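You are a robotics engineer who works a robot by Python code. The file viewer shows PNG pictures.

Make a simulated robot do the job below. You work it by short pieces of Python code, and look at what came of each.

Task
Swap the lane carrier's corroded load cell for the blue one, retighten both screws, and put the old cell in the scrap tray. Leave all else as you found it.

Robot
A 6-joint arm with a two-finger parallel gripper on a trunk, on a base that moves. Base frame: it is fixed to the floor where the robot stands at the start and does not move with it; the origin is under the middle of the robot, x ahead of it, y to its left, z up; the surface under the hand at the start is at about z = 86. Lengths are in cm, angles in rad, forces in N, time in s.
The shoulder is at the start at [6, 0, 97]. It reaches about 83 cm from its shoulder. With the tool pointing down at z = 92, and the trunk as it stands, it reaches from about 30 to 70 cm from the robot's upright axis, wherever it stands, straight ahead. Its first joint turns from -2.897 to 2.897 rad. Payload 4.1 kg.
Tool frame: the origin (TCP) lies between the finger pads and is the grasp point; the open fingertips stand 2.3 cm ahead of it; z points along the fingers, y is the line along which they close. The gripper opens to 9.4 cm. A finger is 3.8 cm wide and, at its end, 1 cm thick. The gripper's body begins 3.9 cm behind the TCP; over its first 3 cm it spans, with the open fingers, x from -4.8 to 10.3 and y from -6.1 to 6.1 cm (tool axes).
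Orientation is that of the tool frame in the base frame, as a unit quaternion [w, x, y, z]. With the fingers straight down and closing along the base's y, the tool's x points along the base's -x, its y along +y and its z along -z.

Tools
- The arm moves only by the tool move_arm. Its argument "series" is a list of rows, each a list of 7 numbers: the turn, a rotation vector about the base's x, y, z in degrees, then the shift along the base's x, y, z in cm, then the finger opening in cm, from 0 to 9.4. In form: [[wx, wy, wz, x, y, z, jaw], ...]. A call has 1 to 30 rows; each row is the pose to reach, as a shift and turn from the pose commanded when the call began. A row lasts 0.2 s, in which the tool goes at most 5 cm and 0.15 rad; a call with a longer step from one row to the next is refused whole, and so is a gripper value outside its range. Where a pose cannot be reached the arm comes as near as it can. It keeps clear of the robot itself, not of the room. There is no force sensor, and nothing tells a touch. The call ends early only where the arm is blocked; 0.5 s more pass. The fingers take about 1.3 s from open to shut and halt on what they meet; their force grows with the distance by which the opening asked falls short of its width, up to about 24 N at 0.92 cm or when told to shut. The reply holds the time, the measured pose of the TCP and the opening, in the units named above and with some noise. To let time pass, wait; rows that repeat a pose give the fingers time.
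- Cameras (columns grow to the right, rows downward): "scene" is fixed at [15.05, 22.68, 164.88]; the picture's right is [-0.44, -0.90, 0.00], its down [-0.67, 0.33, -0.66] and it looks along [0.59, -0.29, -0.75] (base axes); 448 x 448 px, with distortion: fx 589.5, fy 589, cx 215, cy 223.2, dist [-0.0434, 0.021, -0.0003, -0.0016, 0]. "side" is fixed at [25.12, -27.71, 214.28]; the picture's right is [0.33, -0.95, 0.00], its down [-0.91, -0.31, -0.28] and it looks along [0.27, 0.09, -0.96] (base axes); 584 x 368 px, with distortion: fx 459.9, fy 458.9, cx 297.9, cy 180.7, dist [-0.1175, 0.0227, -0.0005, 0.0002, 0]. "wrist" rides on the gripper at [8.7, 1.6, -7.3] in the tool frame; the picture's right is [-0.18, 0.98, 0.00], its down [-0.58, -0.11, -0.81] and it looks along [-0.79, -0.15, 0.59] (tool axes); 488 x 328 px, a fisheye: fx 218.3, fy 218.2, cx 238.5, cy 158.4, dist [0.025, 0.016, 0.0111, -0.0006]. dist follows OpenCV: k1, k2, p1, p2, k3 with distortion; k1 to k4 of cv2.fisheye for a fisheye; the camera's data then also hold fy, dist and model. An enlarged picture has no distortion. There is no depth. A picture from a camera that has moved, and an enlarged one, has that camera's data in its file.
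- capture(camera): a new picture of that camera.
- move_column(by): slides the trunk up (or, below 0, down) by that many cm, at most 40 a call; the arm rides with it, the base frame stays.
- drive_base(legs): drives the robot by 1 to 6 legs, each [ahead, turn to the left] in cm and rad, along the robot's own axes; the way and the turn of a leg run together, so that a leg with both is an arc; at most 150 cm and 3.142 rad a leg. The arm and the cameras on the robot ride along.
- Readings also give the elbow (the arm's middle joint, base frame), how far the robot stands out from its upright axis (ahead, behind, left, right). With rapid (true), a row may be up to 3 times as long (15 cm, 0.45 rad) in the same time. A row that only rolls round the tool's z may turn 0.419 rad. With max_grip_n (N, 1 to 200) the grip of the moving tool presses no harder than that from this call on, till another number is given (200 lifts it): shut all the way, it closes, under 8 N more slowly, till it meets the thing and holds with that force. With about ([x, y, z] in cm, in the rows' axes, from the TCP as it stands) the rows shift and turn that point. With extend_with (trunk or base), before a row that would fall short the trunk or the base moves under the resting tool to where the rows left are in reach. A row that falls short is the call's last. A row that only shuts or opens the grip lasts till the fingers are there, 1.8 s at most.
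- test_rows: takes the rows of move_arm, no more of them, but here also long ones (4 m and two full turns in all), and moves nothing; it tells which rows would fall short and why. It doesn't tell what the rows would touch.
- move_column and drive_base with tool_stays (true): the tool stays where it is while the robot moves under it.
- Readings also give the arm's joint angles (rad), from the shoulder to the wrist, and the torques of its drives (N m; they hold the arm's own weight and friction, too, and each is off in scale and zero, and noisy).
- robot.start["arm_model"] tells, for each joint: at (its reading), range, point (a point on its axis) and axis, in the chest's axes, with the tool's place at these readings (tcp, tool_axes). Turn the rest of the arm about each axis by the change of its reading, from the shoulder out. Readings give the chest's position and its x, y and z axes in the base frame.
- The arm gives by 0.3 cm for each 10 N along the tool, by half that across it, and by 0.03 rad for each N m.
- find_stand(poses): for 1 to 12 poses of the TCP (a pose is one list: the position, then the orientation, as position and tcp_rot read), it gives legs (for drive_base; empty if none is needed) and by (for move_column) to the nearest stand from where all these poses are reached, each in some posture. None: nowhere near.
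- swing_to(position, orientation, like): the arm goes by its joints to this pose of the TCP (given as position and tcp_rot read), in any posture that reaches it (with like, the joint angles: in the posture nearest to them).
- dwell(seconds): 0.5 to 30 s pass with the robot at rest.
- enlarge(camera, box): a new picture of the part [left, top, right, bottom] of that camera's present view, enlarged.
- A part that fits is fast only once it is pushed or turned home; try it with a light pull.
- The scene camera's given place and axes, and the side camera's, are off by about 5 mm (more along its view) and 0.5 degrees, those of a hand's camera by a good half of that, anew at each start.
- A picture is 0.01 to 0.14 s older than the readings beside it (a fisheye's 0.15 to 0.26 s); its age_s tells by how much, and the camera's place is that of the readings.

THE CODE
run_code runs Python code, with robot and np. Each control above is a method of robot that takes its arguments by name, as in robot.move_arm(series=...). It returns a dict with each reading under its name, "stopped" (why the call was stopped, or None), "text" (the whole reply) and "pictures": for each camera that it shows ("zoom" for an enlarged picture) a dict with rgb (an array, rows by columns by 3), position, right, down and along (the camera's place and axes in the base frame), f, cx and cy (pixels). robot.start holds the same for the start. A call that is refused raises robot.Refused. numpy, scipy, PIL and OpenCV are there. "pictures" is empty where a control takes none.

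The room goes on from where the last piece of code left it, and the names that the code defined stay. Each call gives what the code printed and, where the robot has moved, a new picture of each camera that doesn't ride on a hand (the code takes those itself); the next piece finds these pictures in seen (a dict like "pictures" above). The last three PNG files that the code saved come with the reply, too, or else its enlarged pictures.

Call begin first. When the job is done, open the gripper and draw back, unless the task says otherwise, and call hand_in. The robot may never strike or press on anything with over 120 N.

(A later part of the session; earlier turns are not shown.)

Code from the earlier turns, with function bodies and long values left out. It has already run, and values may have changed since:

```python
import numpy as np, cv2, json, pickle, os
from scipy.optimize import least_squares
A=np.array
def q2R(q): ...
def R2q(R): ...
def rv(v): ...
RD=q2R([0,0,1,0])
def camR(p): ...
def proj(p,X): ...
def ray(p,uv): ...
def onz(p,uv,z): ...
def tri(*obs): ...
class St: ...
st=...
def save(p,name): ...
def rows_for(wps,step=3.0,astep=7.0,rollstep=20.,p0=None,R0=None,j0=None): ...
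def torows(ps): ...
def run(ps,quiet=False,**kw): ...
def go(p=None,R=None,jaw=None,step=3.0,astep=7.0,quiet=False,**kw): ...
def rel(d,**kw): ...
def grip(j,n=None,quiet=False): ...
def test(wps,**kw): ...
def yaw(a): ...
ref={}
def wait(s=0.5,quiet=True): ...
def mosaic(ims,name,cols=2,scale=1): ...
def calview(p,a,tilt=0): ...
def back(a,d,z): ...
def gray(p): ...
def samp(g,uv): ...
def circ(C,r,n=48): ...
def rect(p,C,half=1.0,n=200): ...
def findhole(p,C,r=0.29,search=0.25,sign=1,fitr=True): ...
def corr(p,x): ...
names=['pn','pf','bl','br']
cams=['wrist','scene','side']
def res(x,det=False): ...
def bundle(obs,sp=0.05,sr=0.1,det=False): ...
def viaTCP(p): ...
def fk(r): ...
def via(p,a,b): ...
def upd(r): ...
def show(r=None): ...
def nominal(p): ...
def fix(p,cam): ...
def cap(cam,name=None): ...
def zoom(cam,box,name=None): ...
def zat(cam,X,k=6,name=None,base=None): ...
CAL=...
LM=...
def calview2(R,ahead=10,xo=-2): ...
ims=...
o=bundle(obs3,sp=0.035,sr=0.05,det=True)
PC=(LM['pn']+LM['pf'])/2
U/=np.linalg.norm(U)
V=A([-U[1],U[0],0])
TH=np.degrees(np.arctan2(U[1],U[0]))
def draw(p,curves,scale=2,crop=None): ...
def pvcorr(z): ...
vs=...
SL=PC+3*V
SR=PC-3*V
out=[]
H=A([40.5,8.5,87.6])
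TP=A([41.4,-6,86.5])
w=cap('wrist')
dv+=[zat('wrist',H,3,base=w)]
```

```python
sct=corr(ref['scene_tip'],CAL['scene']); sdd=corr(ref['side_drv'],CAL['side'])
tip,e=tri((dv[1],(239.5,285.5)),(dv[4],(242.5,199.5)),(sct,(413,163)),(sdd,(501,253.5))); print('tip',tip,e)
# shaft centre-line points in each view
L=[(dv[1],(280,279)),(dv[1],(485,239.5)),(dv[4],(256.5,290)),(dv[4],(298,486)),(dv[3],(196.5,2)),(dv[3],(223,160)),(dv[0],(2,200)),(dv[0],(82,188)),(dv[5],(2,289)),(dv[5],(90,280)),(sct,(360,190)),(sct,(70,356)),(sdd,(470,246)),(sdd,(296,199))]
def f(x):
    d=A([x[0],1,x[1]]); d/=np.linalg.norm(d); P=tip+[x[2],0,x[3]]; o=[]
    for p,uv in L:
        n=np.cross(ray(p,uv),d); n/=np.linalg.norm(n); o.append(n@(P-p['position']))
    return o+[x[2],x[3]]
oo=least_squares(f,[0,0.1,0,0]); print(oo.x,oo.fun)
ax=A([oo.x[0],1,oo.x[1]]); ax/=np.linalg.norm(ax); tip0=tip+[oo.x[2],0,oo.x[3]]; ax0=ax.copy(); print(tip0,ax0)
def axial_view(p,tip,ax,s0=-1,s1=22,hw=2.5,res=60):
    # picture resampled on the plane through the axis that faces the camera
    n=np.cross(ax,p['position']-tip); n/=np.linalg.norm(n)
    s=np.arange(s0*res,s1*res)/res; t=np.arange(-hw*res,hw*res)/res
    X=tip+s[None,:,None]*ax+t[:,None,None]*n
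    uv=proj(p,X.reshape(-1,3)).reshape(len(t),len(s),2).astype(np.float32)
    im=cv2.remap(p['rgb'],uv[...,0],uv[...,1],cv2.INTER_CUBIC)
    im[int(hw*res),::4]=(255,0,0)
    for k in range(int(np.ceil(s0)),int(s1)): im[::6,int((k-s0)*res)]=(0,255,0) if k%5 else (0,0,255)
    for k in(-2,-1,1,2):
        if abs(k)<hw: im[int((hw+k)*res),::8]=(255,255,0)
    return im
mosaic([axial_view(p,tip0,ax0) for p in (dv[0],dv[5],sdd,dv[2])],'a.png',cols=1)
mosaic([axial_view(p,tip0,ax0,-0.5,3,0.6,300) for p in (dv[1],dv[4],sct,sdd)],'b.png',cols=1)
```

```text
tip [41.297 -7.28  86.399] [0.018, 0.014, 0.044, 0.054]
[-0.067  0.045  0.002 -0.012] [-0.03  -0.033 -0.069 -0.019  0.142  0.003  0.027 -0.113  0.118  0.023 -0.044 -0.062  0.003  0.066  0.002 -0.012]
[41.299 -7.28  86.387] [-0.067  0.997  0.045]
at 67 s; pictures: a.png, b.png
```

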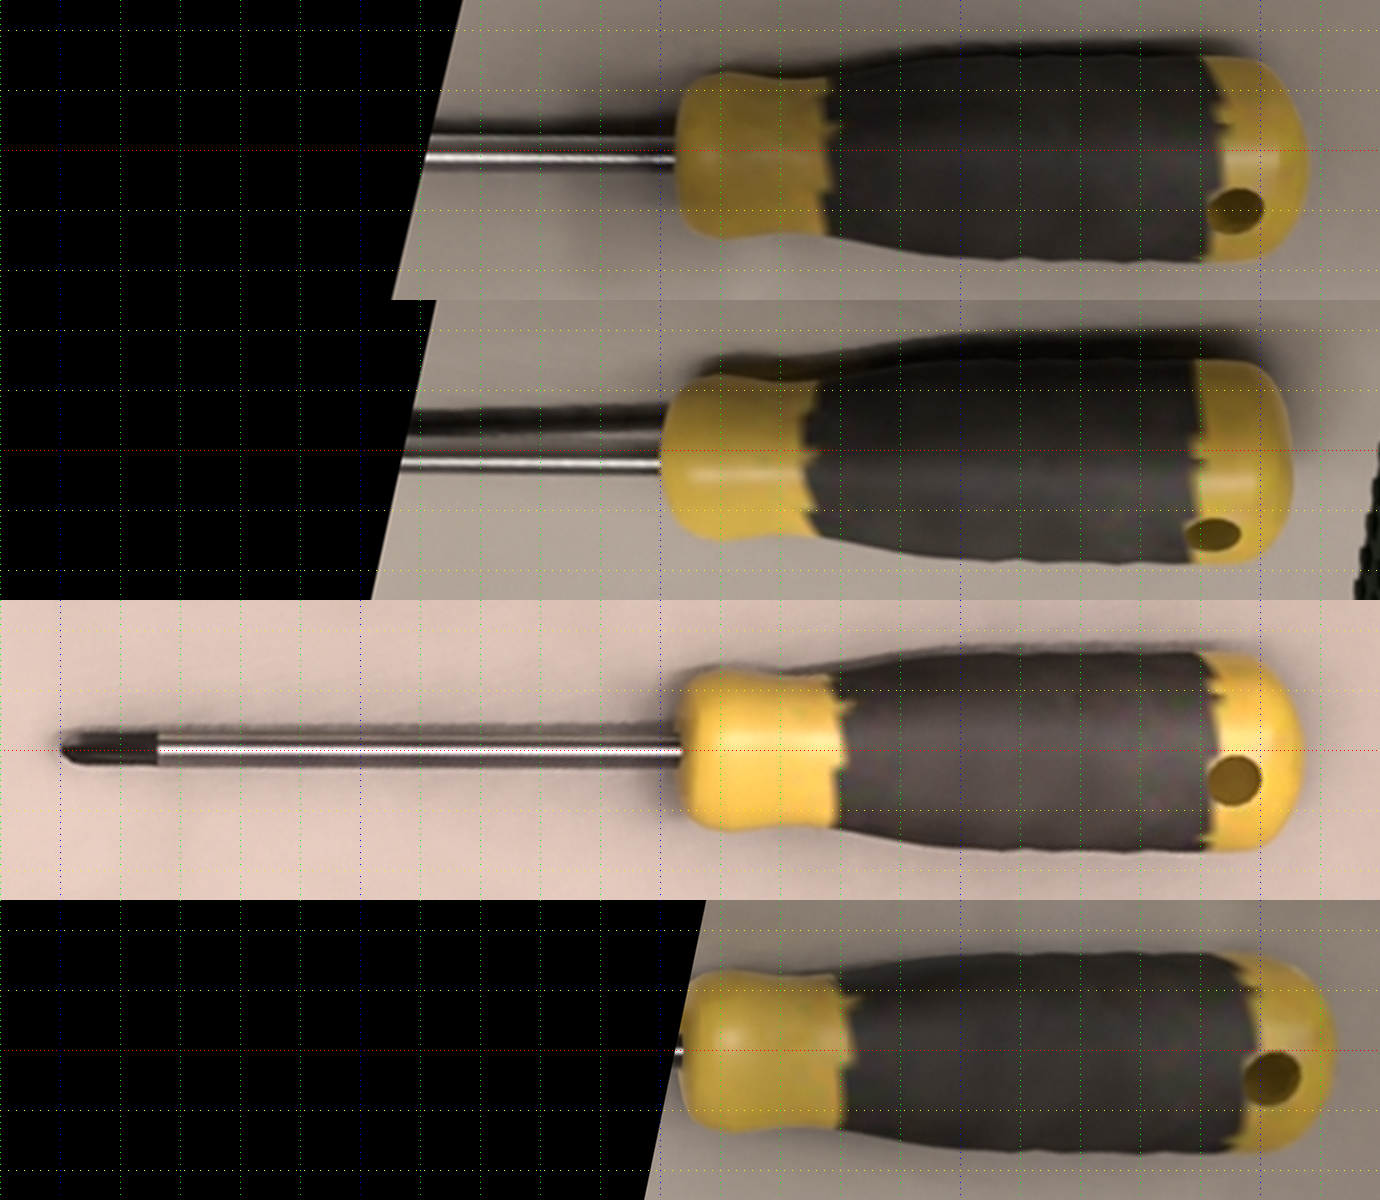

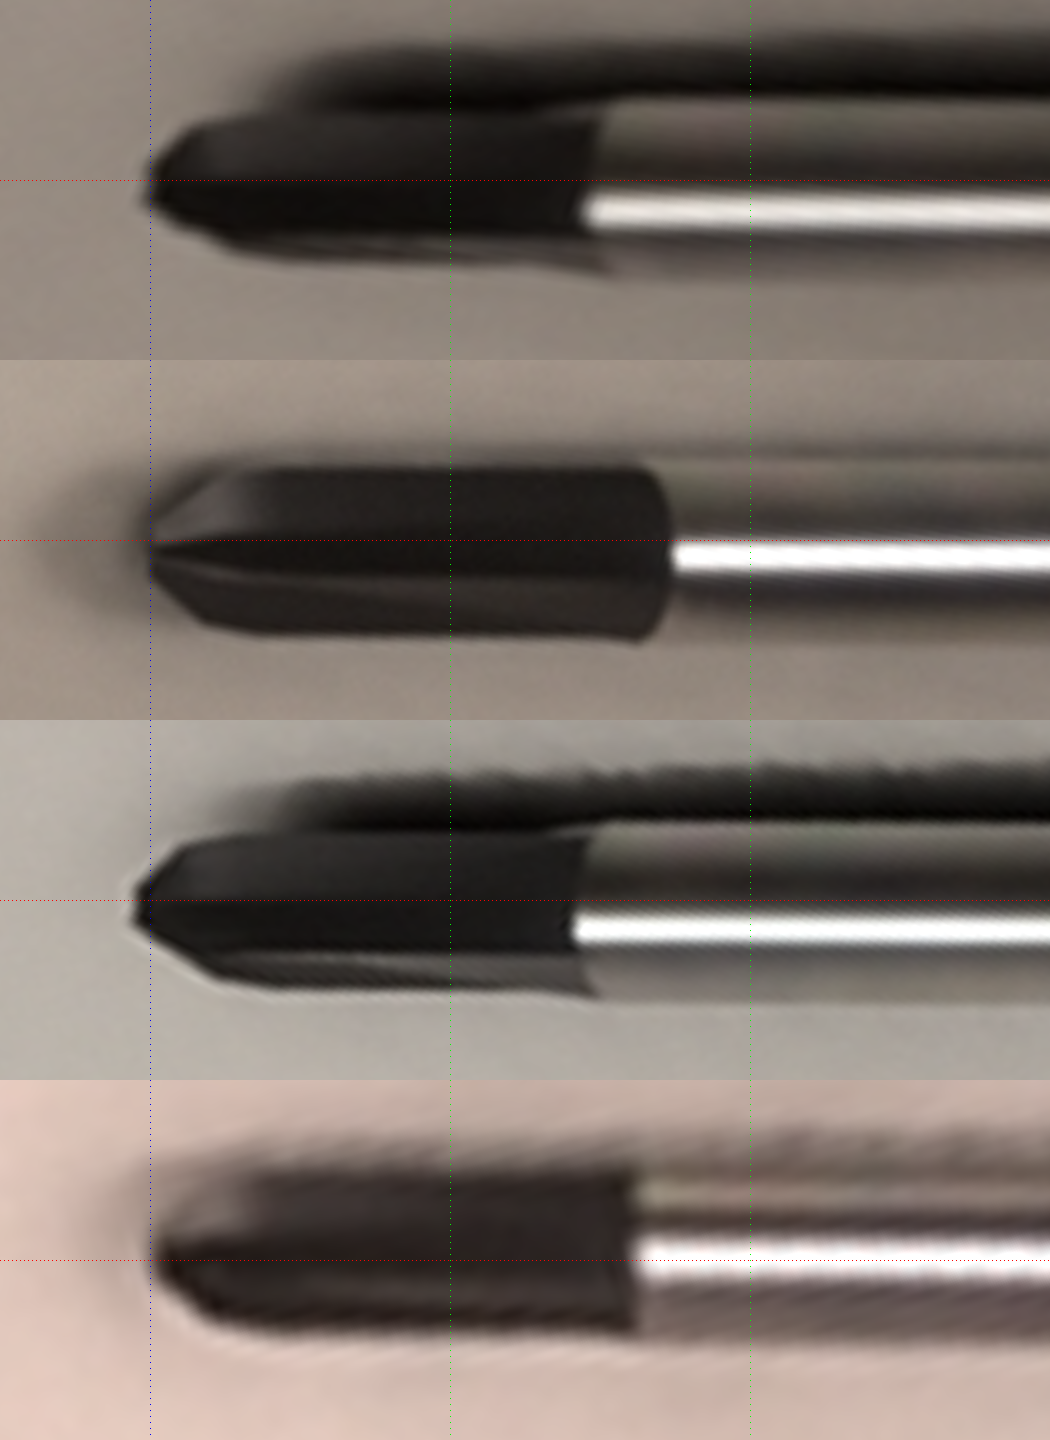

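```python
go([38,0,104],yaw(10),quiet=True)
go([50,-30,100],yaw(TH),quiet=True)
grip(0)
go([50,-30,89.2],step=2); wait()
for z in np.arange(88.9,87.75,-0.1):
    go([50,-30,z],quiet=True); wait(0.5); r=st.r
    print(round(z,2),(st.mp-st.p).round(3),(A(r['position'])-st.p).round(2),r['joint torques'],r['joint angles'])
    if st.mp[2]-z>0.25: break
w=cap('wrist'); z1=zat('wrist',st.mp+[0,0,-2],5,'a.png',base=w)
rel([0,0,3])
```

```text
t 72.3 fk [ 50.01 -30.12  99.91] err [ 0.01 -0.12 -0.09] rerr [-0.16  0.07 -0.2 ] open 0.01 stop None | tq [-1.28, -17.29, -0.78, -7.89, -0.07, 0.16, -0.15]
t 73.9 fk [ 49.93 -30.06  89.11] err [-0.07 -0.06 -0.09] rerr [-0.08  0.15 -0.15] open 0.01 stop None | tq [-1.43, -18.43, -0.81, -7.08, -0.06, 0.08, -0.12]
88.9 [-0.089 -0.046 -0.078] [ 0.    0.   -0.05] [-1.18, -17.9, -0.75, -7.3, -0.06, 0.17, -0.15] [0.597, 0.656, 0.0, 1.414, -0.003, 1.073, -0.848]
88.8 [-0.084 -0.05  -0.116] [-0.02  0.14 -0.01] [-1.32, -17.97, -0.85, -7.32, -0.08, 0.16, -0.15] [0.597, 0.658, 0.0, 1.415, -0.003, 1.07, -0.848]
88.7 [-0.069 -0.06  -0.122] [-0.06  0.04 -0.1 ] [-1.17, -18.03, -0.68, -7.32, -0.07, 0.17, -0.15] [0.597, 0.66, 0.0, 1.415, -0.003, 1.068, -0.848]
88.6 [-0.013 -0.098 -0.088] [0.16 0.02 0.08] [-1.15, -18.06, -0.71, -7.35, -0.06, 0.15, -0.15] [0.597, 0.663, 0.0, 1.412, -0.003, 1.068, -0.848]
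88.5 [-0.114 -0.158 -0.038] [-0.18 -0.11 -0.01] [-1.23, -17.84, -0.71, -7.36, -0.07, 0.15, -0.14] [0.599, 0.661, 0.0, 1.417, -0.003, 1.063, -0.85]
88.4 [-0.09  -0.046 -0.107] [ 0.    0.09 -0.06] [-1.1, -17.88, -0.75, -7.41, -0.05, 0.15, -0.15] [0.597, 0.663, 0.0, 1.419, -0.003, 1.061, -0.848]
88.3 [ 0.    -0.092 -0.051] [ 0.05  0.06 -0.  ] [-1.37, -17.16, -0.79, -7.13, -0.01, -0.12, -0.13] [0.597, 0.667, 0.0, 1.414, -0.002, 1.061, -0.848]
88.2 [ 0.028 -0.104  0.125] [0.05 0.06 0.1 ] [-1.31, -16.75, -0.79, -6.61, -0.06, 0.06, -0.14] [0.597, 0.665, 0.0, 1.415, -0.002, 1.059, -0.85]
88.1 [-0.042 -0.07   0.18 ] [0.05 0.06 0.2 ] [-1.31, -15.42, -0.82, -6.05, -0.07, 0.07, -0.13] [0.597, 0.665, 0.0, 1.417, -0.002, 1.059, -0.85]
88.0 [-0.014 -0.085  0.241] [0.05 0.06 0.3 ] [-1.23, -14.44, -0.71, -5.5, -0.07, 0.0, -0.15] [0.597, 0.667, 0.0, 1.415, -0.002, 1.059, -0.85]
87.9 [-0.023 -0.076  0.349] [0.05 0.06 0.4 ] [-1.22, -13.39, -0.74, -4.98, -0.07, -0.06, -0.12] [0.597, 0.667, 0.0, 1.415, -0.002, 1.059, -0.85]
t 85.0 fk [ 50.01 -30.11  90.78] err [ 0.01 -0.11 -0.12] rerr [-0.07  0.18 -0.16] open 0.01 stop None | tq [-1.09, -18.39, -0.7, -7.17, -0.09, 0.24, -0.16]
at 85 s; pictures: scene, side, a.png
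```

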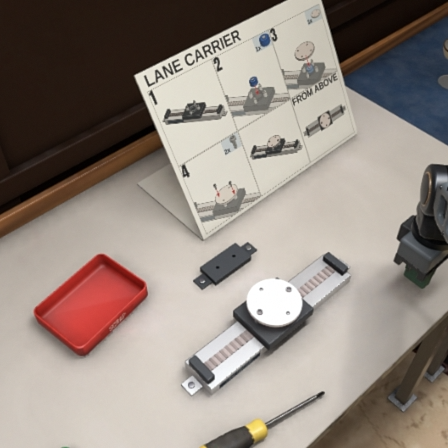

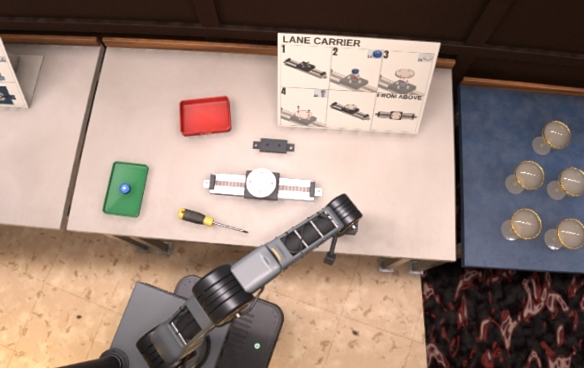

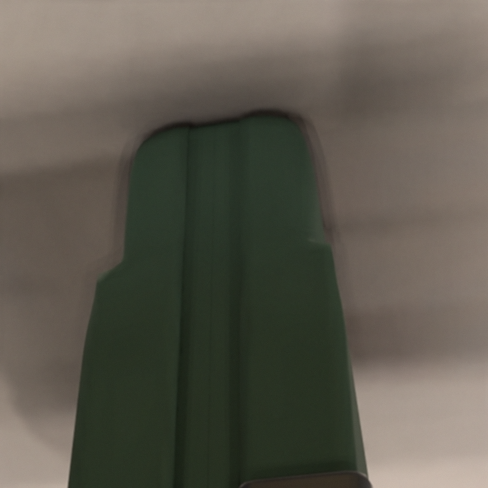

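```python
st.p=st.p+A([-0.06,-0.07,-0.09])
TZ=85.95
go([50,-30,100],quiet=True)
go([42,-37,102],yaw(TH),quiet=True); wait(); w=cap('wrist')
E0=A([43.7,-36,TZ])
e1=zat('wrist',E0,3,base=w)
go([34,-39,98],yaw(TH),quiet=True); wait(); w=cap('wrist')
e2=zat('wrist',E0,4,base=w)
e3=zat('side',E0+8*V,5)
def plan(p,C,hu=6,hv=10,res=40,z=None):
    u=-np.arange(-hu*res,hu*res)/res; v=-np.arange(-hv*res,hv*res)/res
    X=A(C,float)+u[:,None,None]*U+v[None,:,None]*V
    uv=proj(p,X.reshape(-1,3)).reshape(len(u),len(v),2).astype(np.float32)
    im=cv2.remap(p['rgb'],uv[...,0],uv[...,1],cv2.INTER_CUBIC)
    g=1 if hu>1.5 else 0.5
    for k in np.arange(-int(hu/g),int(hu/g)+1)*g:
        i=int(round((hu-k)*res))
        if 0<=i<im.shape[0]: im[i,::5]=(255,0,0) if k==0 else (0,255,0)
    for k in np.arange(-int(hv/g),int(hv/g)+1)*g:
        i=int(round((hv-k)*res))
        if 0<=i<im.shape[1]: im[::5,i]=(255,0,0) if k==0 else (0,255,0)
    return im
mosaic([plan(p,E0,3,10,50) for p in (e1,e2,e3)],'a.png',cols=1)
RH=rv([0,0,TH])*rv([0,-90,0])*RD; print(RH.as_matrix())
test([(E0-10*U+[0,0,12],RH),(E0-10*U+[0,0,1.9],RH),(E0-2.4*U+[0,0,1.9],RH),(E0-2.4*U+[0,0,12],RH)])
```

```text
[[-0.    -0.252  0.968]
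 [-0.     0.968  0.252]
 [-1.     0.    -0.   ]]
every row is in reach
at 90 s; pictures: scene, side, a.png
```

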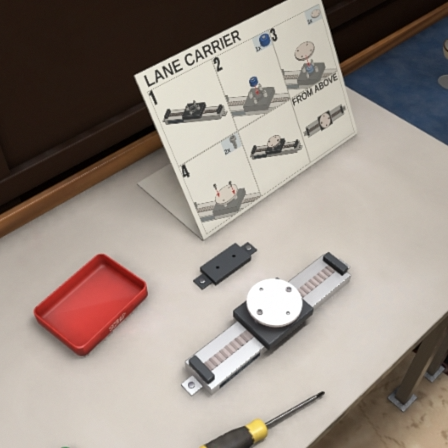

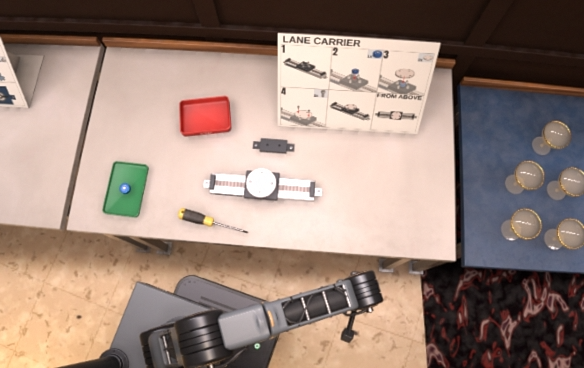

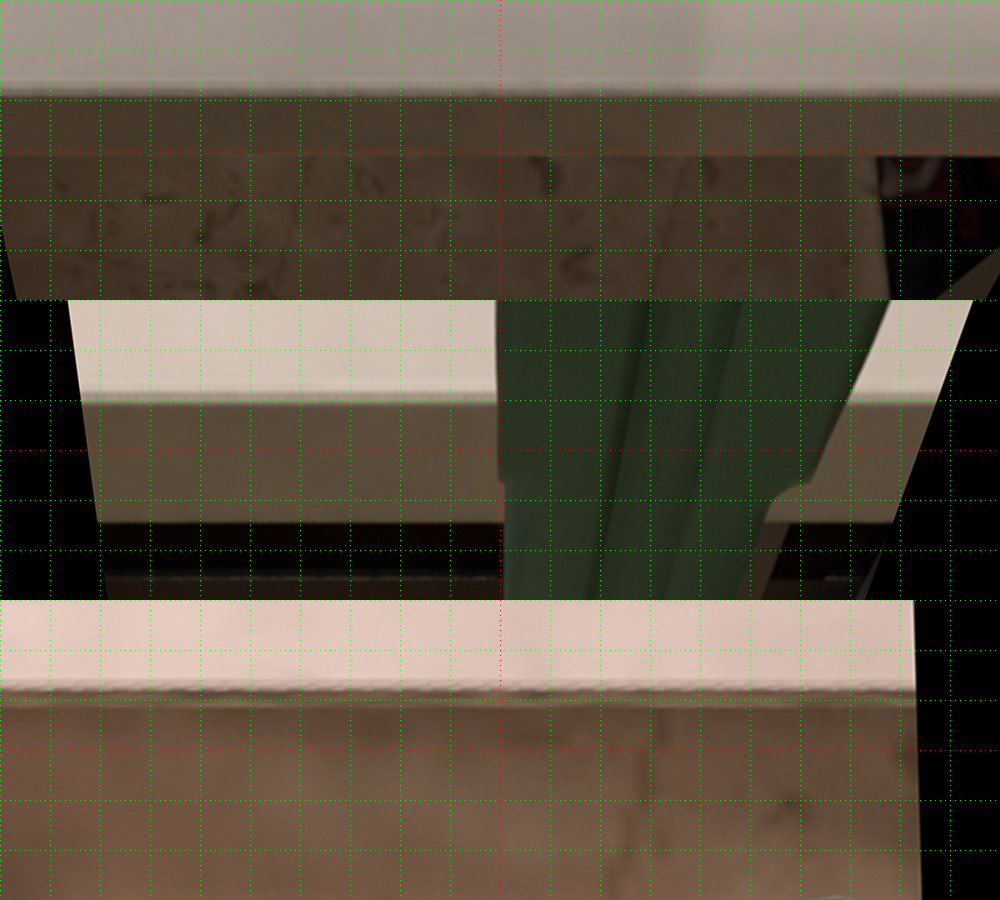

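```python
EDGE=E0+1.2*U
ax0=A([-0.067,0.997,0.0625]); ax0/=np.linalg.norm(ax0)
DRV0=dict(tip=tip0.copy(),ax=ax0.copy())
ya0=np.degrees(np.arctan2(ax0[1],ax0[0]))-180; G0=tip0+15.3*ax0; G0[2]=88.55; print(ya0,G0)
go([40,-20,104],yaw(-30),jaw=6.0,quiet=True)
go([G0[0],G0[1],98],yaw(ya0),quiet=True)
go([G0[0],G0[1],92],step=2)
go(G0,step=1); wait(quiet=False)
w=cap('wrist'); a=zat('wrist',st.mp+[0,0,-1],3,base=w); b=zat('scene',st.mp+[0,0,0],4)
mosaic([w,a,b],'a.png',cols=3)
```

```text
-86.15541217191574 [40.275  7.955 88.55 ]
t 95.0 fk [40.2   7.99 92.02] err [-0.08  0.04  0.02] rerr [-0.06  0.25  0.04] open 5.96 stop None | tq [-1.78, -9.48, -0.79, -6.49, -0.02, 0.08, -0.09]
t 96.2 fk [40.16  7.88 88.57] err [-0.12 -0.08  0.02] rerr [-0.09  0.35  0.1 ] open 5.96 stop None | tq [-1.45, -10.6, -0.68, -6.17, -0.04, 0.06, -0.13]
t 96.7 fk [40.17  7.88 88.56] err [-0.11 -0.08  0.01] rerr [-0.09  0.36  0.1 ] open 5.96 stop None | tq [-1.19, -10.45, -0.76, -6.43, -0.03, 0.14, -0.15]
at 97 s; pictures: scene, side, a.png
```

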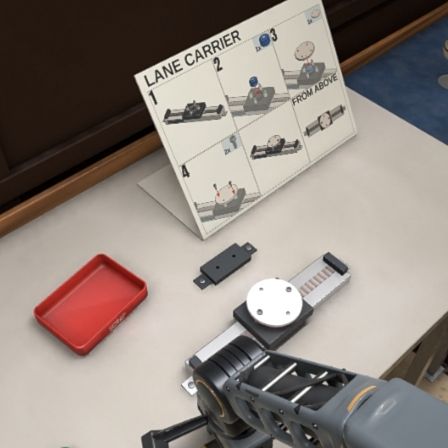

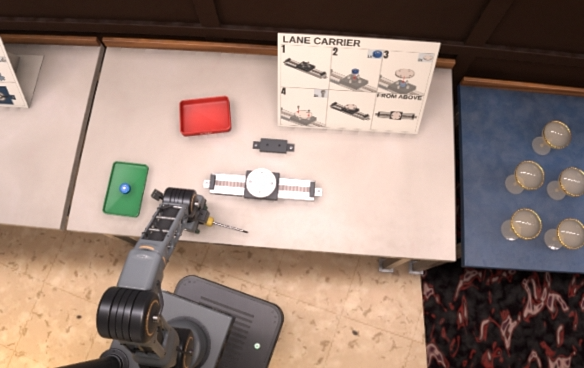

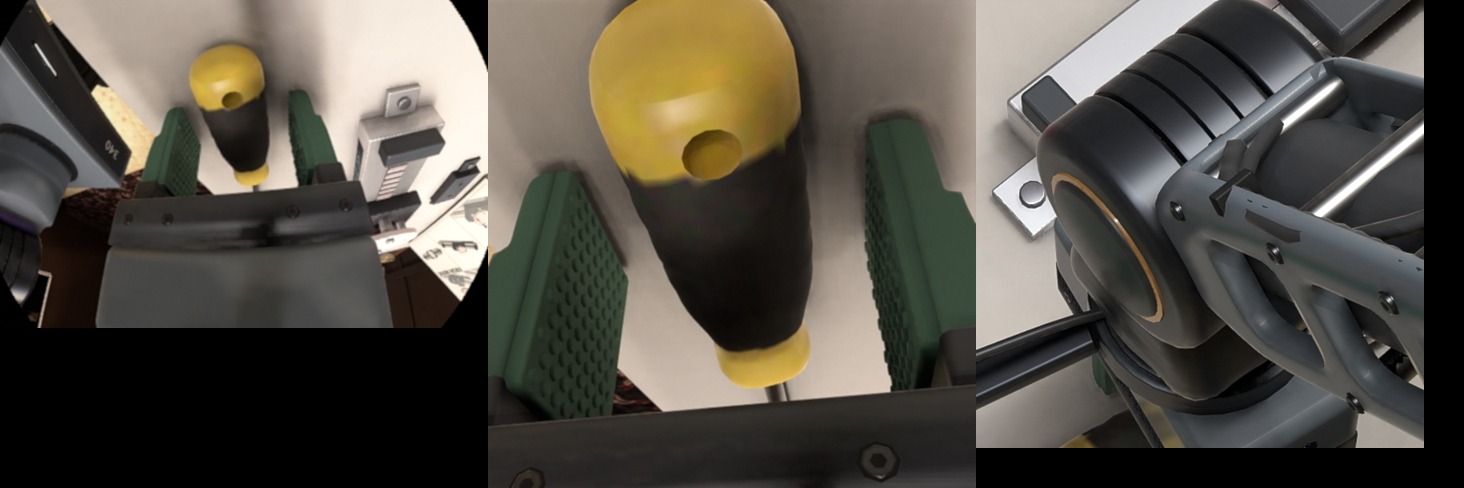

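```python
rel([0.08,0.05,0],quiet=True)
grip(0,n=7); wait(); grip(0,n=200); wait(quiet=False)
DRV0['g']=st.p.copy(); DRV0['gR']=st.R; DRV0['gm']=st.mp.copy()
w0=cap('wrist'); a0=zat('wrist',st.mp+[0,0,-1],3,base=w0); t0=zat('scene',tip0+3*ax0,6)
rel([0,0,3],step=1); wait(quiet=False)
w=cap('wrist'); a=zat('wrist',st.mp+[0,0,-1],3,base=w); t1=zat('scene',tip0+3*ax0+[0,0,3],6)
mosaic([a0,t0,a,t1],'a.png',cols=2)
```

```text
t 99.6 fk [40.35  7.92 88.55] err [-0.   -0.09 -0.  ] rerr [-0.15  0.28  0.  ] open 3.35 stop None | tq [-1.44, -9.94, -0.82, -6.38, -0.05, 0.12, -0.11]
t 100.8 fk [40.35  7.92 88.55] err [-0.   -0.09 -0.  ] rerr [-0.15  0.28  0.  ] open 3.28 stop None | tq [-1.29, -10.07, -0.68, -6.35, -0.01, 0.11, -0.14]
t 101.3 fk [40.35  7.92 88.55] err [-0.   -0.08 -0.  ] rerr [-0.15  0.28  0.  ] open 3.28 stop None | tq [-1.15, -10.08, -0.73, -6.27, 0.01, 0.08, -0.15]
t 102.3 fk [40.3   7.95 91.63] err [-0.05 -0.06  0.08] rerr [-0.05  0.19 -0.08] open 3.28 stop None | tq [-1.32, -9.31, -0.7, -7.27, -0.07, 0.19, -0.14]
t 102.8 fk [40.29  7.94 91.56] err [-0.06 -0.06  0.01] rerr [-0.07  0.3  -0.08] open 3.28 stop None | tq [-1.18, -9.62, -0.77, -6.86, -0.05, 0.11, -0.14]
at 103 s; pictures: scene, side, a.png
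```

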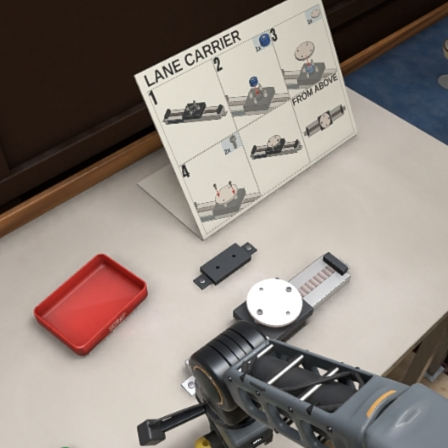

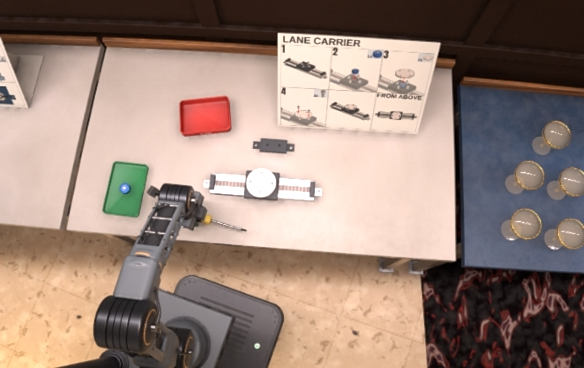

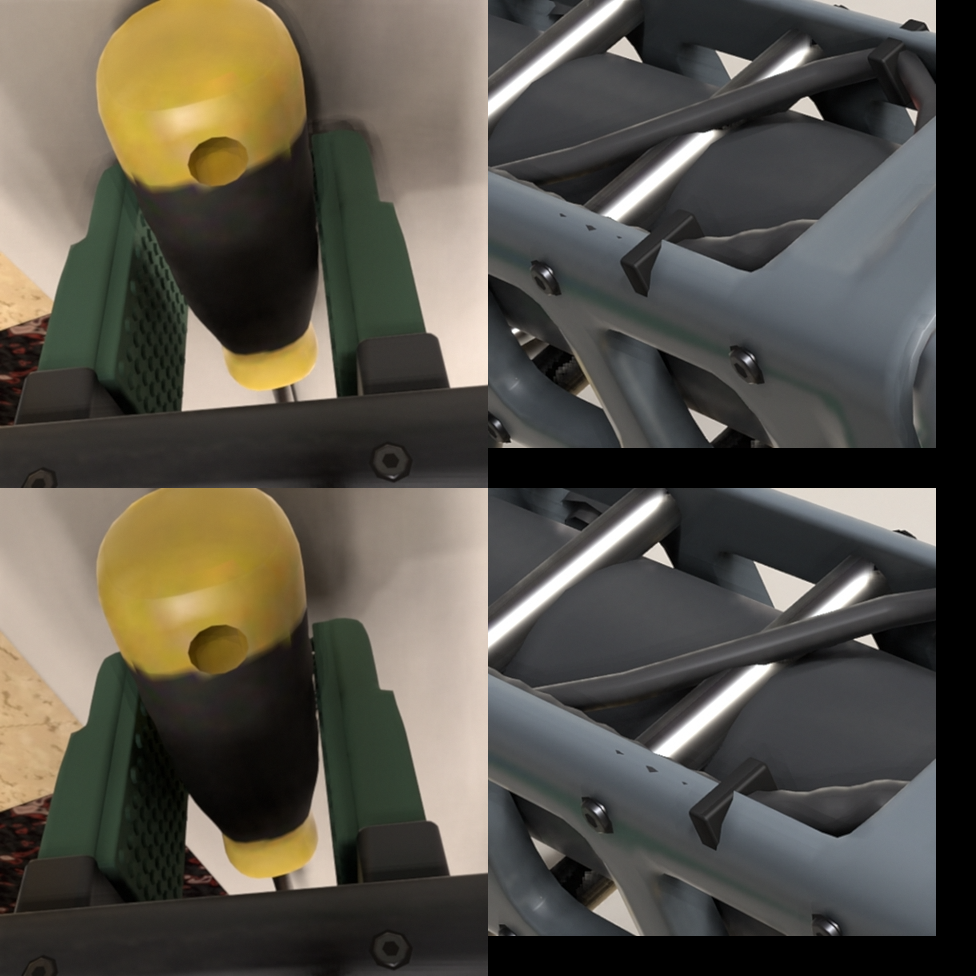

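```python
PK=EDGE+3.2*U; PK[2]=88.55
go([40.3,8,99],step=2,quiet=True)
go([45,-18,99],yaw(-45),step=2.5,astep=5,quiet=True)
go([PK[0],PK[1],99],yaw(TH),step=2.5,astep=5,quiet=True)
go([PK[0],PK[1],90],step=2,quiet=True)
for z in (89.2,88.9,88.7,88.6,88.5):
    go([PK[0],PK[1],z],step=0.5,quiet=True); wait(quiet=False)
w=cap('wrist'); a=zat('wrist',st.mp+[0,0,-1],3,base=w); t1=zat('scene',PK+10*U-[0,0,2],5); t2=zat('side',PK+6*U-[0,0,2],5)
mosaic([w,a,t1,t2],'a.png',cols=2)
```

```text
t 112.2 fk [ 48.   -34.93  89.21] err [ 0.04 -0.04  0.01] rerr [ 0.04  0.22 -0.24] open 0.0 stop None | tq [-1.17, -18.67, -0.73, -7.34, -0.07, 0.15, -0.13]
t 113.1 fk [ 48.   -34.93  88.89] err [ 0.04 -0.04 -0.01] rerr [ 0.04  0.22 -0.24] open 0.0 stop None | tq [-1.19, -18.59, -0.62, -7.5, -0.07, 0.14, -0.15]
t 114.1 fk [ 48.01 -34.93  88.67] err [ 0.05 -0.04 -0.03] rerr [ 0.05  0.22 -0.24] open 0.0 stop None | tq [-1.21, -18.7, -0.62, -7.51, -0.06, 0.16, -0.14]
t 115.0 fk [ 47.99 -34.92  88.6 ] err [ 0.03 -0.03  0.  ] rerr [ 0.05  0.21 -0.24] open 0.0 stop None | tq [-1.24, -18.54, -0.74, -7.41, -0.05, 0.16, -0.14]
t 115.9 fk [ 48.02 -34.94  88.49] err [ 0.06 -0.05 -0.01] rerr [ 0.01  0.17 -0.24] open 0.0 stop None | tq [-1.19, -18.6, -0.68, -7.43, -0.06, 0.17, -0.14]
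at 116 s; pictures: scene, side, a.png
```

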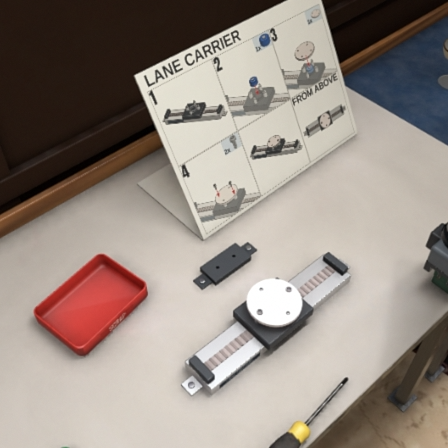

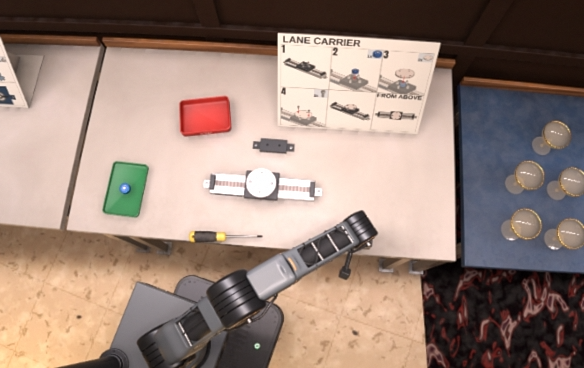

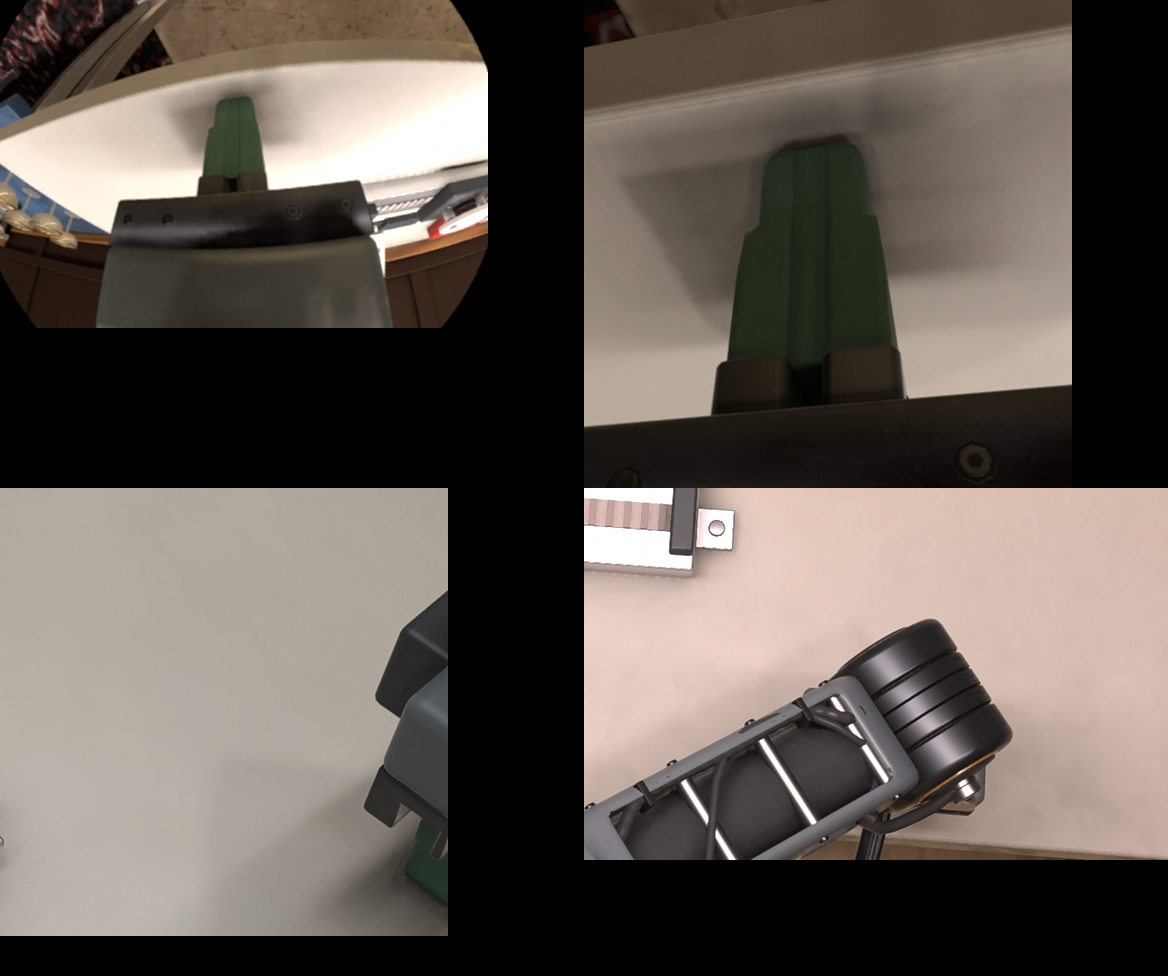

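```python
for l in st.log[-22:]: print(l['t'],l['position'],l['opening'],l['joint angles'],l['chest position'])
rel([0,0,8],quiet=True)
a=zat('side',[36.5,-1,87],5); b=zat('scene',[38,-4,87],4)
mosaic([a,b],'a.png')
```

```text
96.7 [40.24, 7.81, 88.7] 5.96 [-0.229, 0.161, 0.0, 2.182, 0.0, 0.805, 1.731] [-0.05, -0.09, 96.93]
97.2 [40.4, 8.11, 88.7] 5.96 [-0.229, 0.164, 0.0, 2.176, 0.0, 0.806, 1.731] [-0.04, -0.09, 96.93]
99.6 [40.39, 8.14, 88.67] 3.35 [-0.23, 0.166, 0.0, 2.176, -0.002, 0.805, 1.735] [-0.05, -0.1, 96.93]
100.1 [40.39, 8.14, 88.67] 3.35 [-0.23, 0.166, 0.0, 2.176, -0.002, 0.805, 1.735] [-0.05, -0.09, 96.93]
100.8 [40.39, 8.14, 88.67] 3.28 [-0.23, 0.166, 0.0, 2.176, -0.002, 0.805, 1.735] [-0.05, -0.1, 96.93]
101.3 [40.39, 8.14, 88.67] 3.28 [-0.23, 0.166, 0.0, 2.176, -0.002, 0.805, 1.735] [-0.05, -0.1, 96.93]
102.3 [40.27, 8.17, 91.76] 3.28 [-0.23, 0.103, 0.0, 2.145, 0.0, 0.897, 1.735] [-0.05, -0.09, 96.93]
102.8 [40.26, 8.17, 91.72] 3.28 [-0.23, 0.105, 0.0, 2.145, 0.0, 0.897, 1.735] [-0.05, -0.09, 96.93]
104.1 [40.29, 7.95, 99.04] 3.28 [-0.23, -0.003, 0.0, 2.026, 0.0, 1.124, 1.735] [-0.04, -0.1, 96.93]
106.7 [44.87, -17.73, 99.08] 0.0 [0.429, 0.222, 0.0, 1.751, 0.003, 1.171, 0.353] [-0.06, -0.07, 96.93]
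109.5 [48.0, -34.84, 98.86] 0.0 [0.693, 0.614, 0.0, 1.176, -0.002, 1.354, -0.946] [-0.04, -0.09, 96.93]
110.9 [48.14, -34.8, 90.05] 0.0 [0.689, 0.689, 0.0, 1.323, -0.002, 1.133, -0.941] [-0.05, -0.1, 96.93]
111.7 [48.19, -34.93, 89.47] 0.0 [0.691, 0.698, 0.0, 1.33, -0.002, 1.117, -0.941] [-0.04, -0.1, 96.93]
112.2 [48.18, -34.94, 89.48] 0.0 [0.691, 0.698, 0.0, 1.33, -0.002, 1.117, -0.941] [-0.05, -0.1, 96.93]
112.6 [48.1, -34.82, 89.01] 0.0 [0.691, 0.702, 0.0, 1.333, -0.002, 1.11, -0.941] [-0.04, -0.11, 96.93]
113.1 [48.1, -34.81, 89.03] 0.0 [0.691, 0.702, 0.0, 1.333, -0.002, 1.11, -0.941] [-0.05, -0.1, 96.93]
113.6 [48.12, -34.7, 88.71] 0.0 [0.691, 0.705, 0.0, 1.335, -0.002, 1.105, -0.941] [-0.05, -0.11, 96.93]
114.1 [48.12, -34.7, 88.71] 0.0 [0.691, 0.705, 0.0, 1.335, -0.002, 1.105, -0.941] [-0.05, -0.1, 96.93]
114.5 [48.11, -34.83, 88.63] 0.0 [0.691, 0.705, 0.0, 1.337, -0.002, 1.103, -0.941] [-0.05, -0.11, 96.93]
115.0 [48.11, -34.82, 88.63] 0.0 [0.691, 0.705, 0.0, 1.337, -0.002, 1.103, -0.941] [-0.05, -0.1, 96.93]
115.4 [48.04, -34.86, 88.54] 0.0 [0.691, 0.707, 0.0, 1.337, -0.002, 1.1, -0.941] [-0.05, -0.11, 96.93]
115.9 [48.03, -34.85, 88.54] 0.0 [0.691, 0.707, 0.0, 1.337, -0.002, 1.1, -0.941] [-0.05, -0.1, 96.93]
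at 117 s; pictures: scene, side, a.png
```

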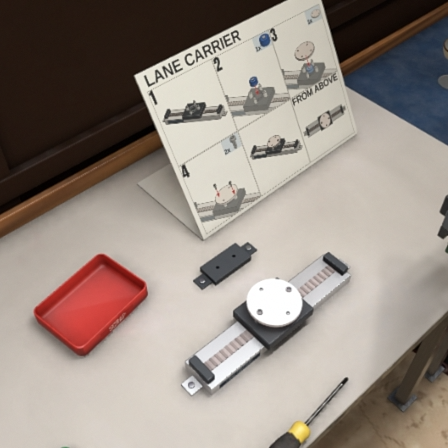

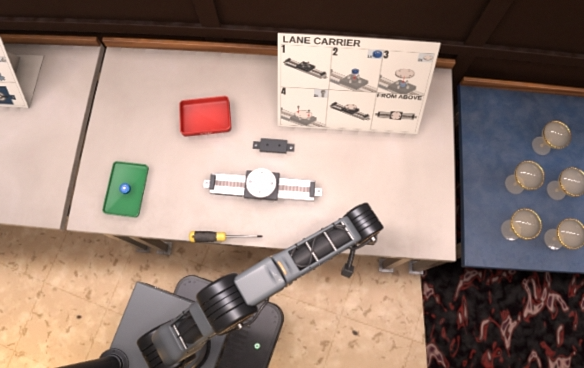

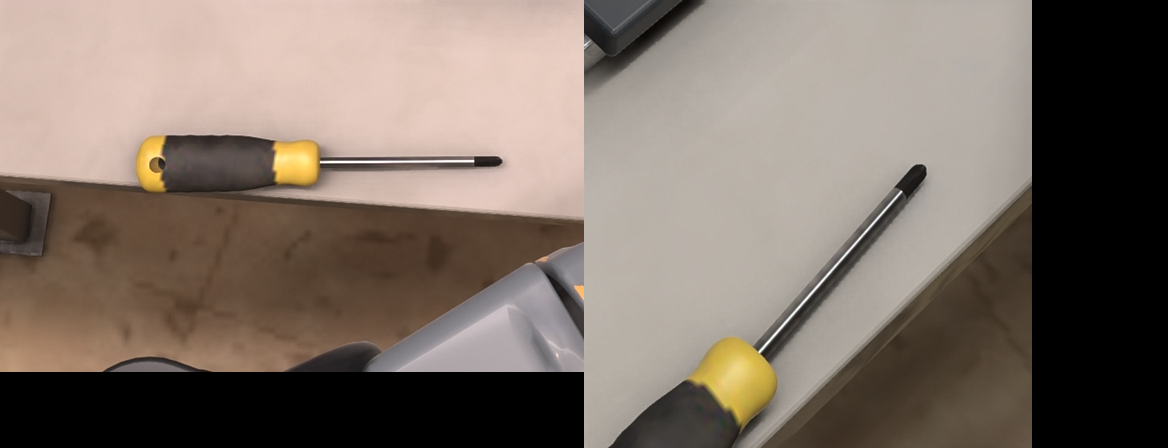

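```python
go([45,-20,103],yaw(-30),jaw=6.0,quiet=True)
go([37,-6,101],yaw(-70),quiet=True); wait()
w=cap('wrist'); d1=zat('wrist',[37.5,-3,87],3,base=w)
go([35,6,101],yaw(-70),quiet=True); wait()
w=cap('wrist'); d2=zat('wrist',[36,1,87],3,base=w)
go([34,0,101],yaw(TH),quiet=True); wait()
w=cap('wrist'); d3=zat('wrist',[36,2,87],3,base=w); d4=zat('wrist',[39,-8,87],3,base=w)
mosaic([d1,d2,d3,d4],'a.png')
sa,sb=a,b
tip1,e=tri((sa,(502,161)),(sb,(923-584,166))); print(tip1,e)
```

```text
[ 41.631 -11.478  86.437] [0.037, 0.037]
at 126 s; pictures: scene, side, a.png
```

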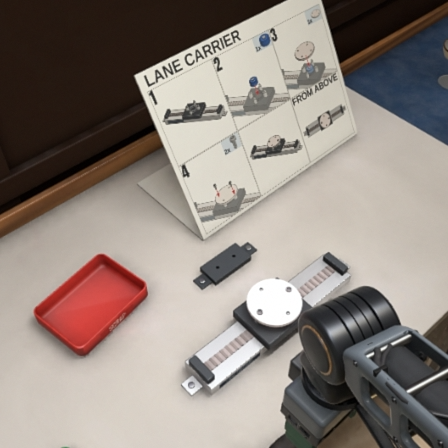

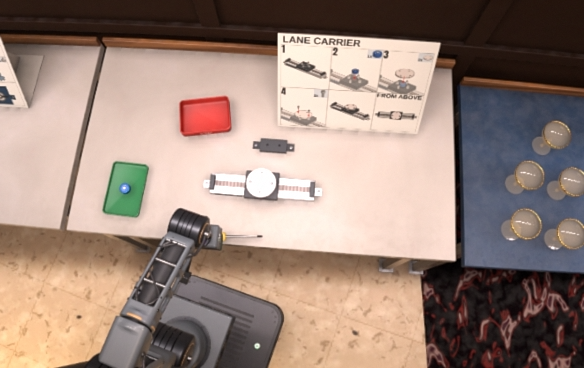

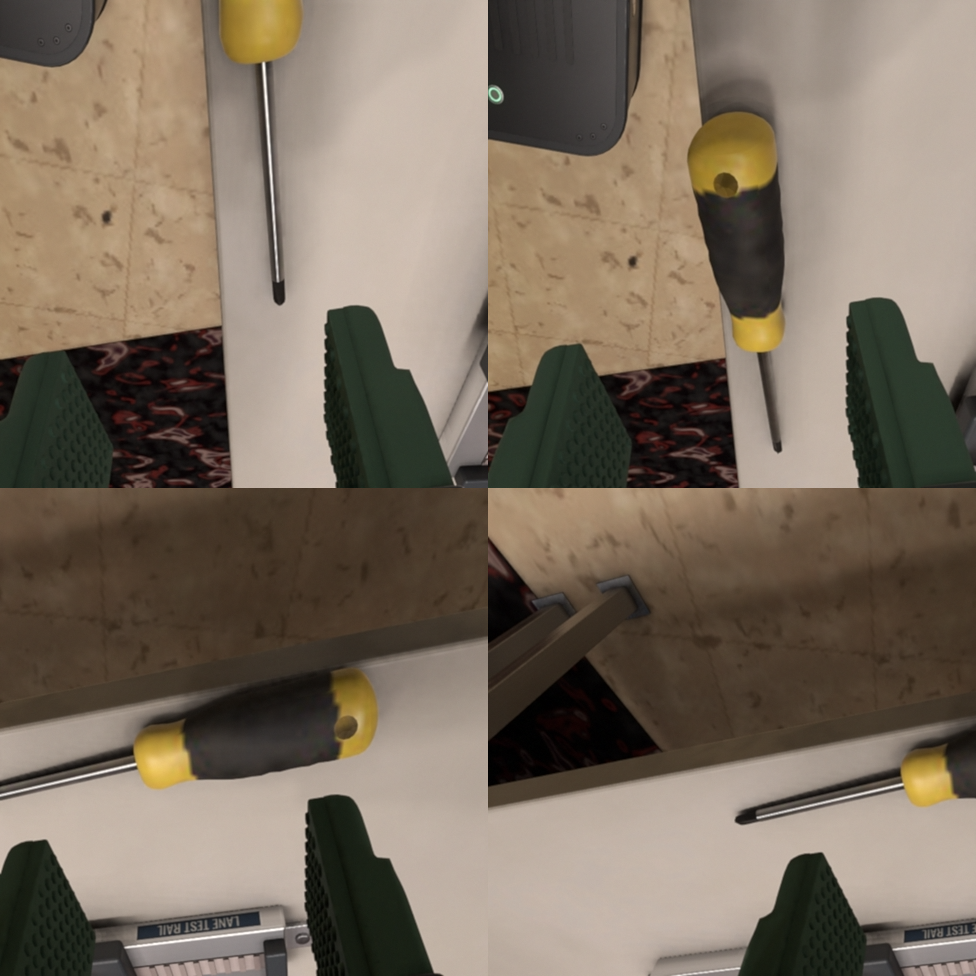

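```python
tip1,e=tri((sa,(502,161)),(sb,(923-584,166)),(d1,(279.5,305)),(d4,(735-488,821-488)),(d2,(778.5-488,453))); print(tip1,e)
def fitaxis(tip,L,ax):
    e1=np.cross(ax,[0,0,1.]) if abs(ax[2])<.9 else np.cross(ax,[1.,0,0]); e1/=np.linalg.norm(e1); e2=np.cross(e1,ax)
    def g(x):
        d=ax+x[0]*e1+x[1]*e2; return tip+x[2]*e1+x[3]*e2,d/np.linalg.norm(d)
    def f(x):
        P,d=g(x); o=[]
        for p,uv in L:
            n=np.cross(ray(p,uv),d); n/=np.linalg.norm(n); o.append(n@(P-p['position']))
        return o+[x[2],x[3]]
    oo=least_squares(f,[0,0,0,0]); print(oo.fun); return g(oo.x)
L=[(d1,(264,64)),(d1,(278,280)),(d2,(764-488,354)),(d2,(732-488,150)),(d3,(134,760-488)),(d3,(335,714-488)),(d4,(900-488,779-488)),(sa,(322,162)),(sa,(170,163.5)),(sb,(762-584,352))]
tip1,ax1=fitaxis(tip1,L,A([-0.34,0.94,0.06])); print(tip1,ax1,[(tip1+s*ax1-EDGE)@U for s in (0,11,15,20)])
mosaic([axial_view(p,tip1,ax1) for p in (d1,d2,d3,sa,sb)],'a.png',cols=1,scale=0.8)
```

```text
[ 41.633 -11.486  86.435] [0.036, 0.039, 0.004, 0.055, 0.057]
[ 0.002 -0.02  -0.055  0.015  0.027 -0.078  0.111 -0.008  0.01   0.021 -0.016 -0.034]
[ 41.617 -11.49   86.4  ] [-0.339  0.94   0.037] [np.float64(2.9677864006879835), np.float64(1.9711309610793115), np.float64(1.608710801221617), np.float64(1.1556856013994914)]
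at 126 s; pictures: a.png
```

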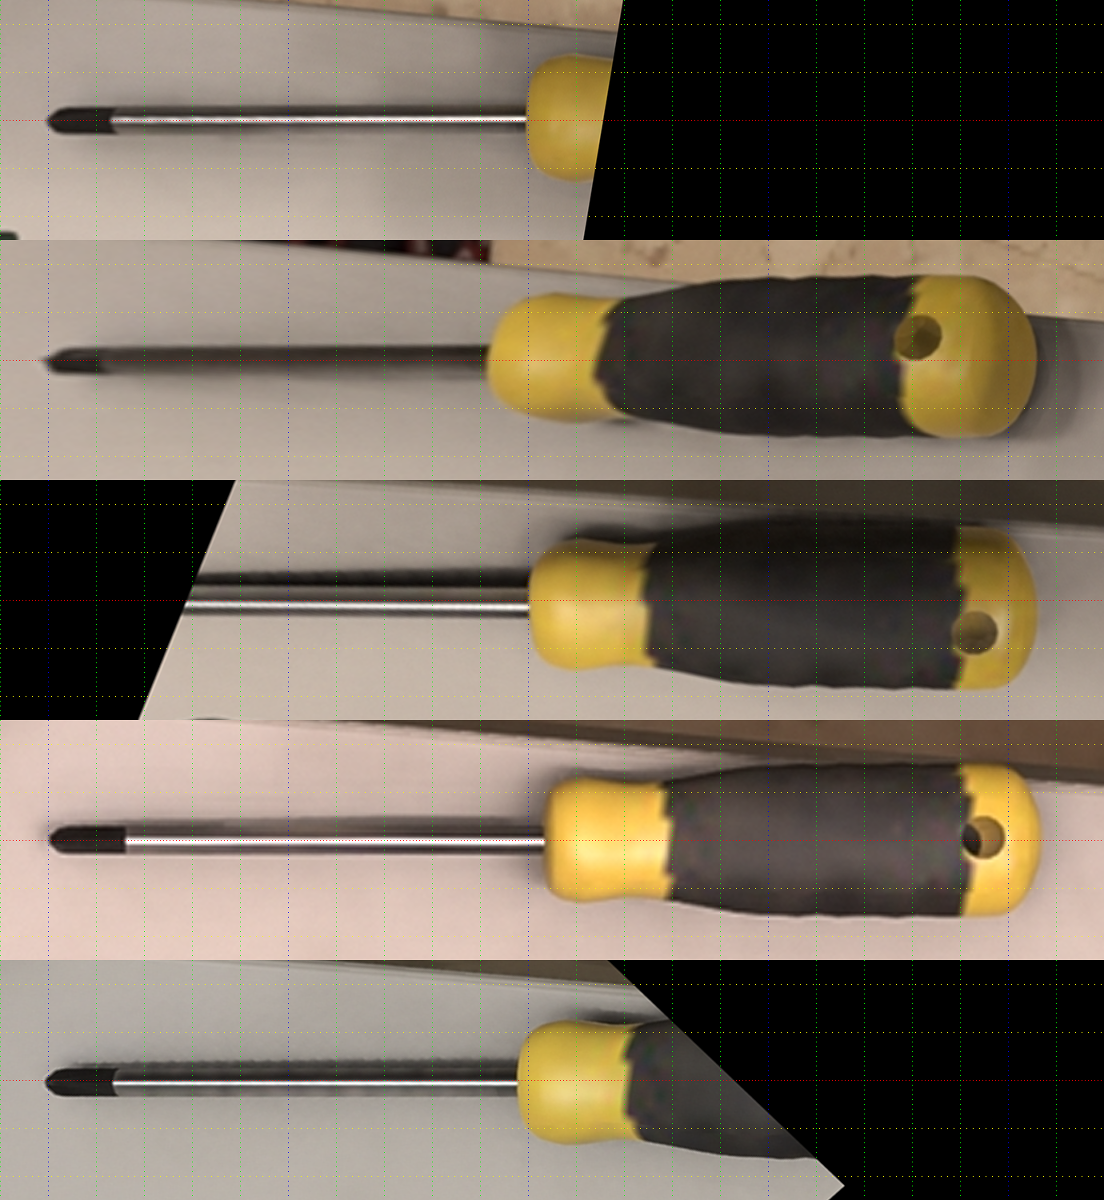

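```python
ya1=np.degrees(np.arctan2(ax1[1],ax1[0]))-180; G1=tip1+15.6*ax1+0.12*U; print(ya1,G1)
go([G1[0],G1[1],99],yaw(ya1),jaw=5.6,quiet=True)
go([G1[0],G1[1],90.5],step=2,quiet=True)
go([G1[0],G1[1],88.6],step=0.7,quiet=True); wait(quiet=False)
go([G1[0],G1[1],88.38],step=0.7,quiet=True); wait(quiet=False)
w=cap('wrist'); a0=zat('wrist',st.mp+[0,0,-1],3,base=w)
grip(0,n=7); wait(); grip(0,n=200); wait(quiet=False)
a1=zat('wrist',st.mp+[0,0,-1],3,base=w)
mosaic([a0,a1],'a.png')
```

```text
-70.18507700558794 [36.448  3.207 86.971]
t 132.3 fk [36.38  3.18 88.53] err [-0.07 -0.03 -0.07] rerr [-0.13  0.41  0.14] open 5.6 stop None | tq [-1.22, -8.16, -0.77, -6.3, -0.02, 0.14, -0.15]
t 133.3 fk [36.44  3.18 88.41] err [-0.01 -0.02  0.03] rerr [-0.11  0.24  0.14] open 5.6 stop None | tq [-1.29, -8.01, -0.77, -6.24, -0.02, 0.13, -0.13]
t 135.5 fk [36.41  3.1  88.28] err [-0.03 -0.11 -0.1 ] rerr [-0.17  0.47  0.06] open 3.38 stop None | tq [-1.37, -7.54, -0.64, -6.45, 0.03, 0.07, -0.17]
t 136.9 fk [36.48  3.15 88.35] err [ 0.03 -0.06 -0.03] rerr [0.09 0.21 0.1 ] open 3.34 stop None | tq [-1.26, -8.02, -0.68, -6.34, -0.03, 0.1, -0.15]
t 137.4 fk [36.48  3.15 88.35] err [ 0.03 -0.06 -0.03] rerr [0.09 0.21 0.1 ] open 3.33 stop None | tq [-1.23, -7.99, -0.74, -6.29, 0.0, 0.09, -0.14]
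at 137 s; pictures: scene, side, a.png
```

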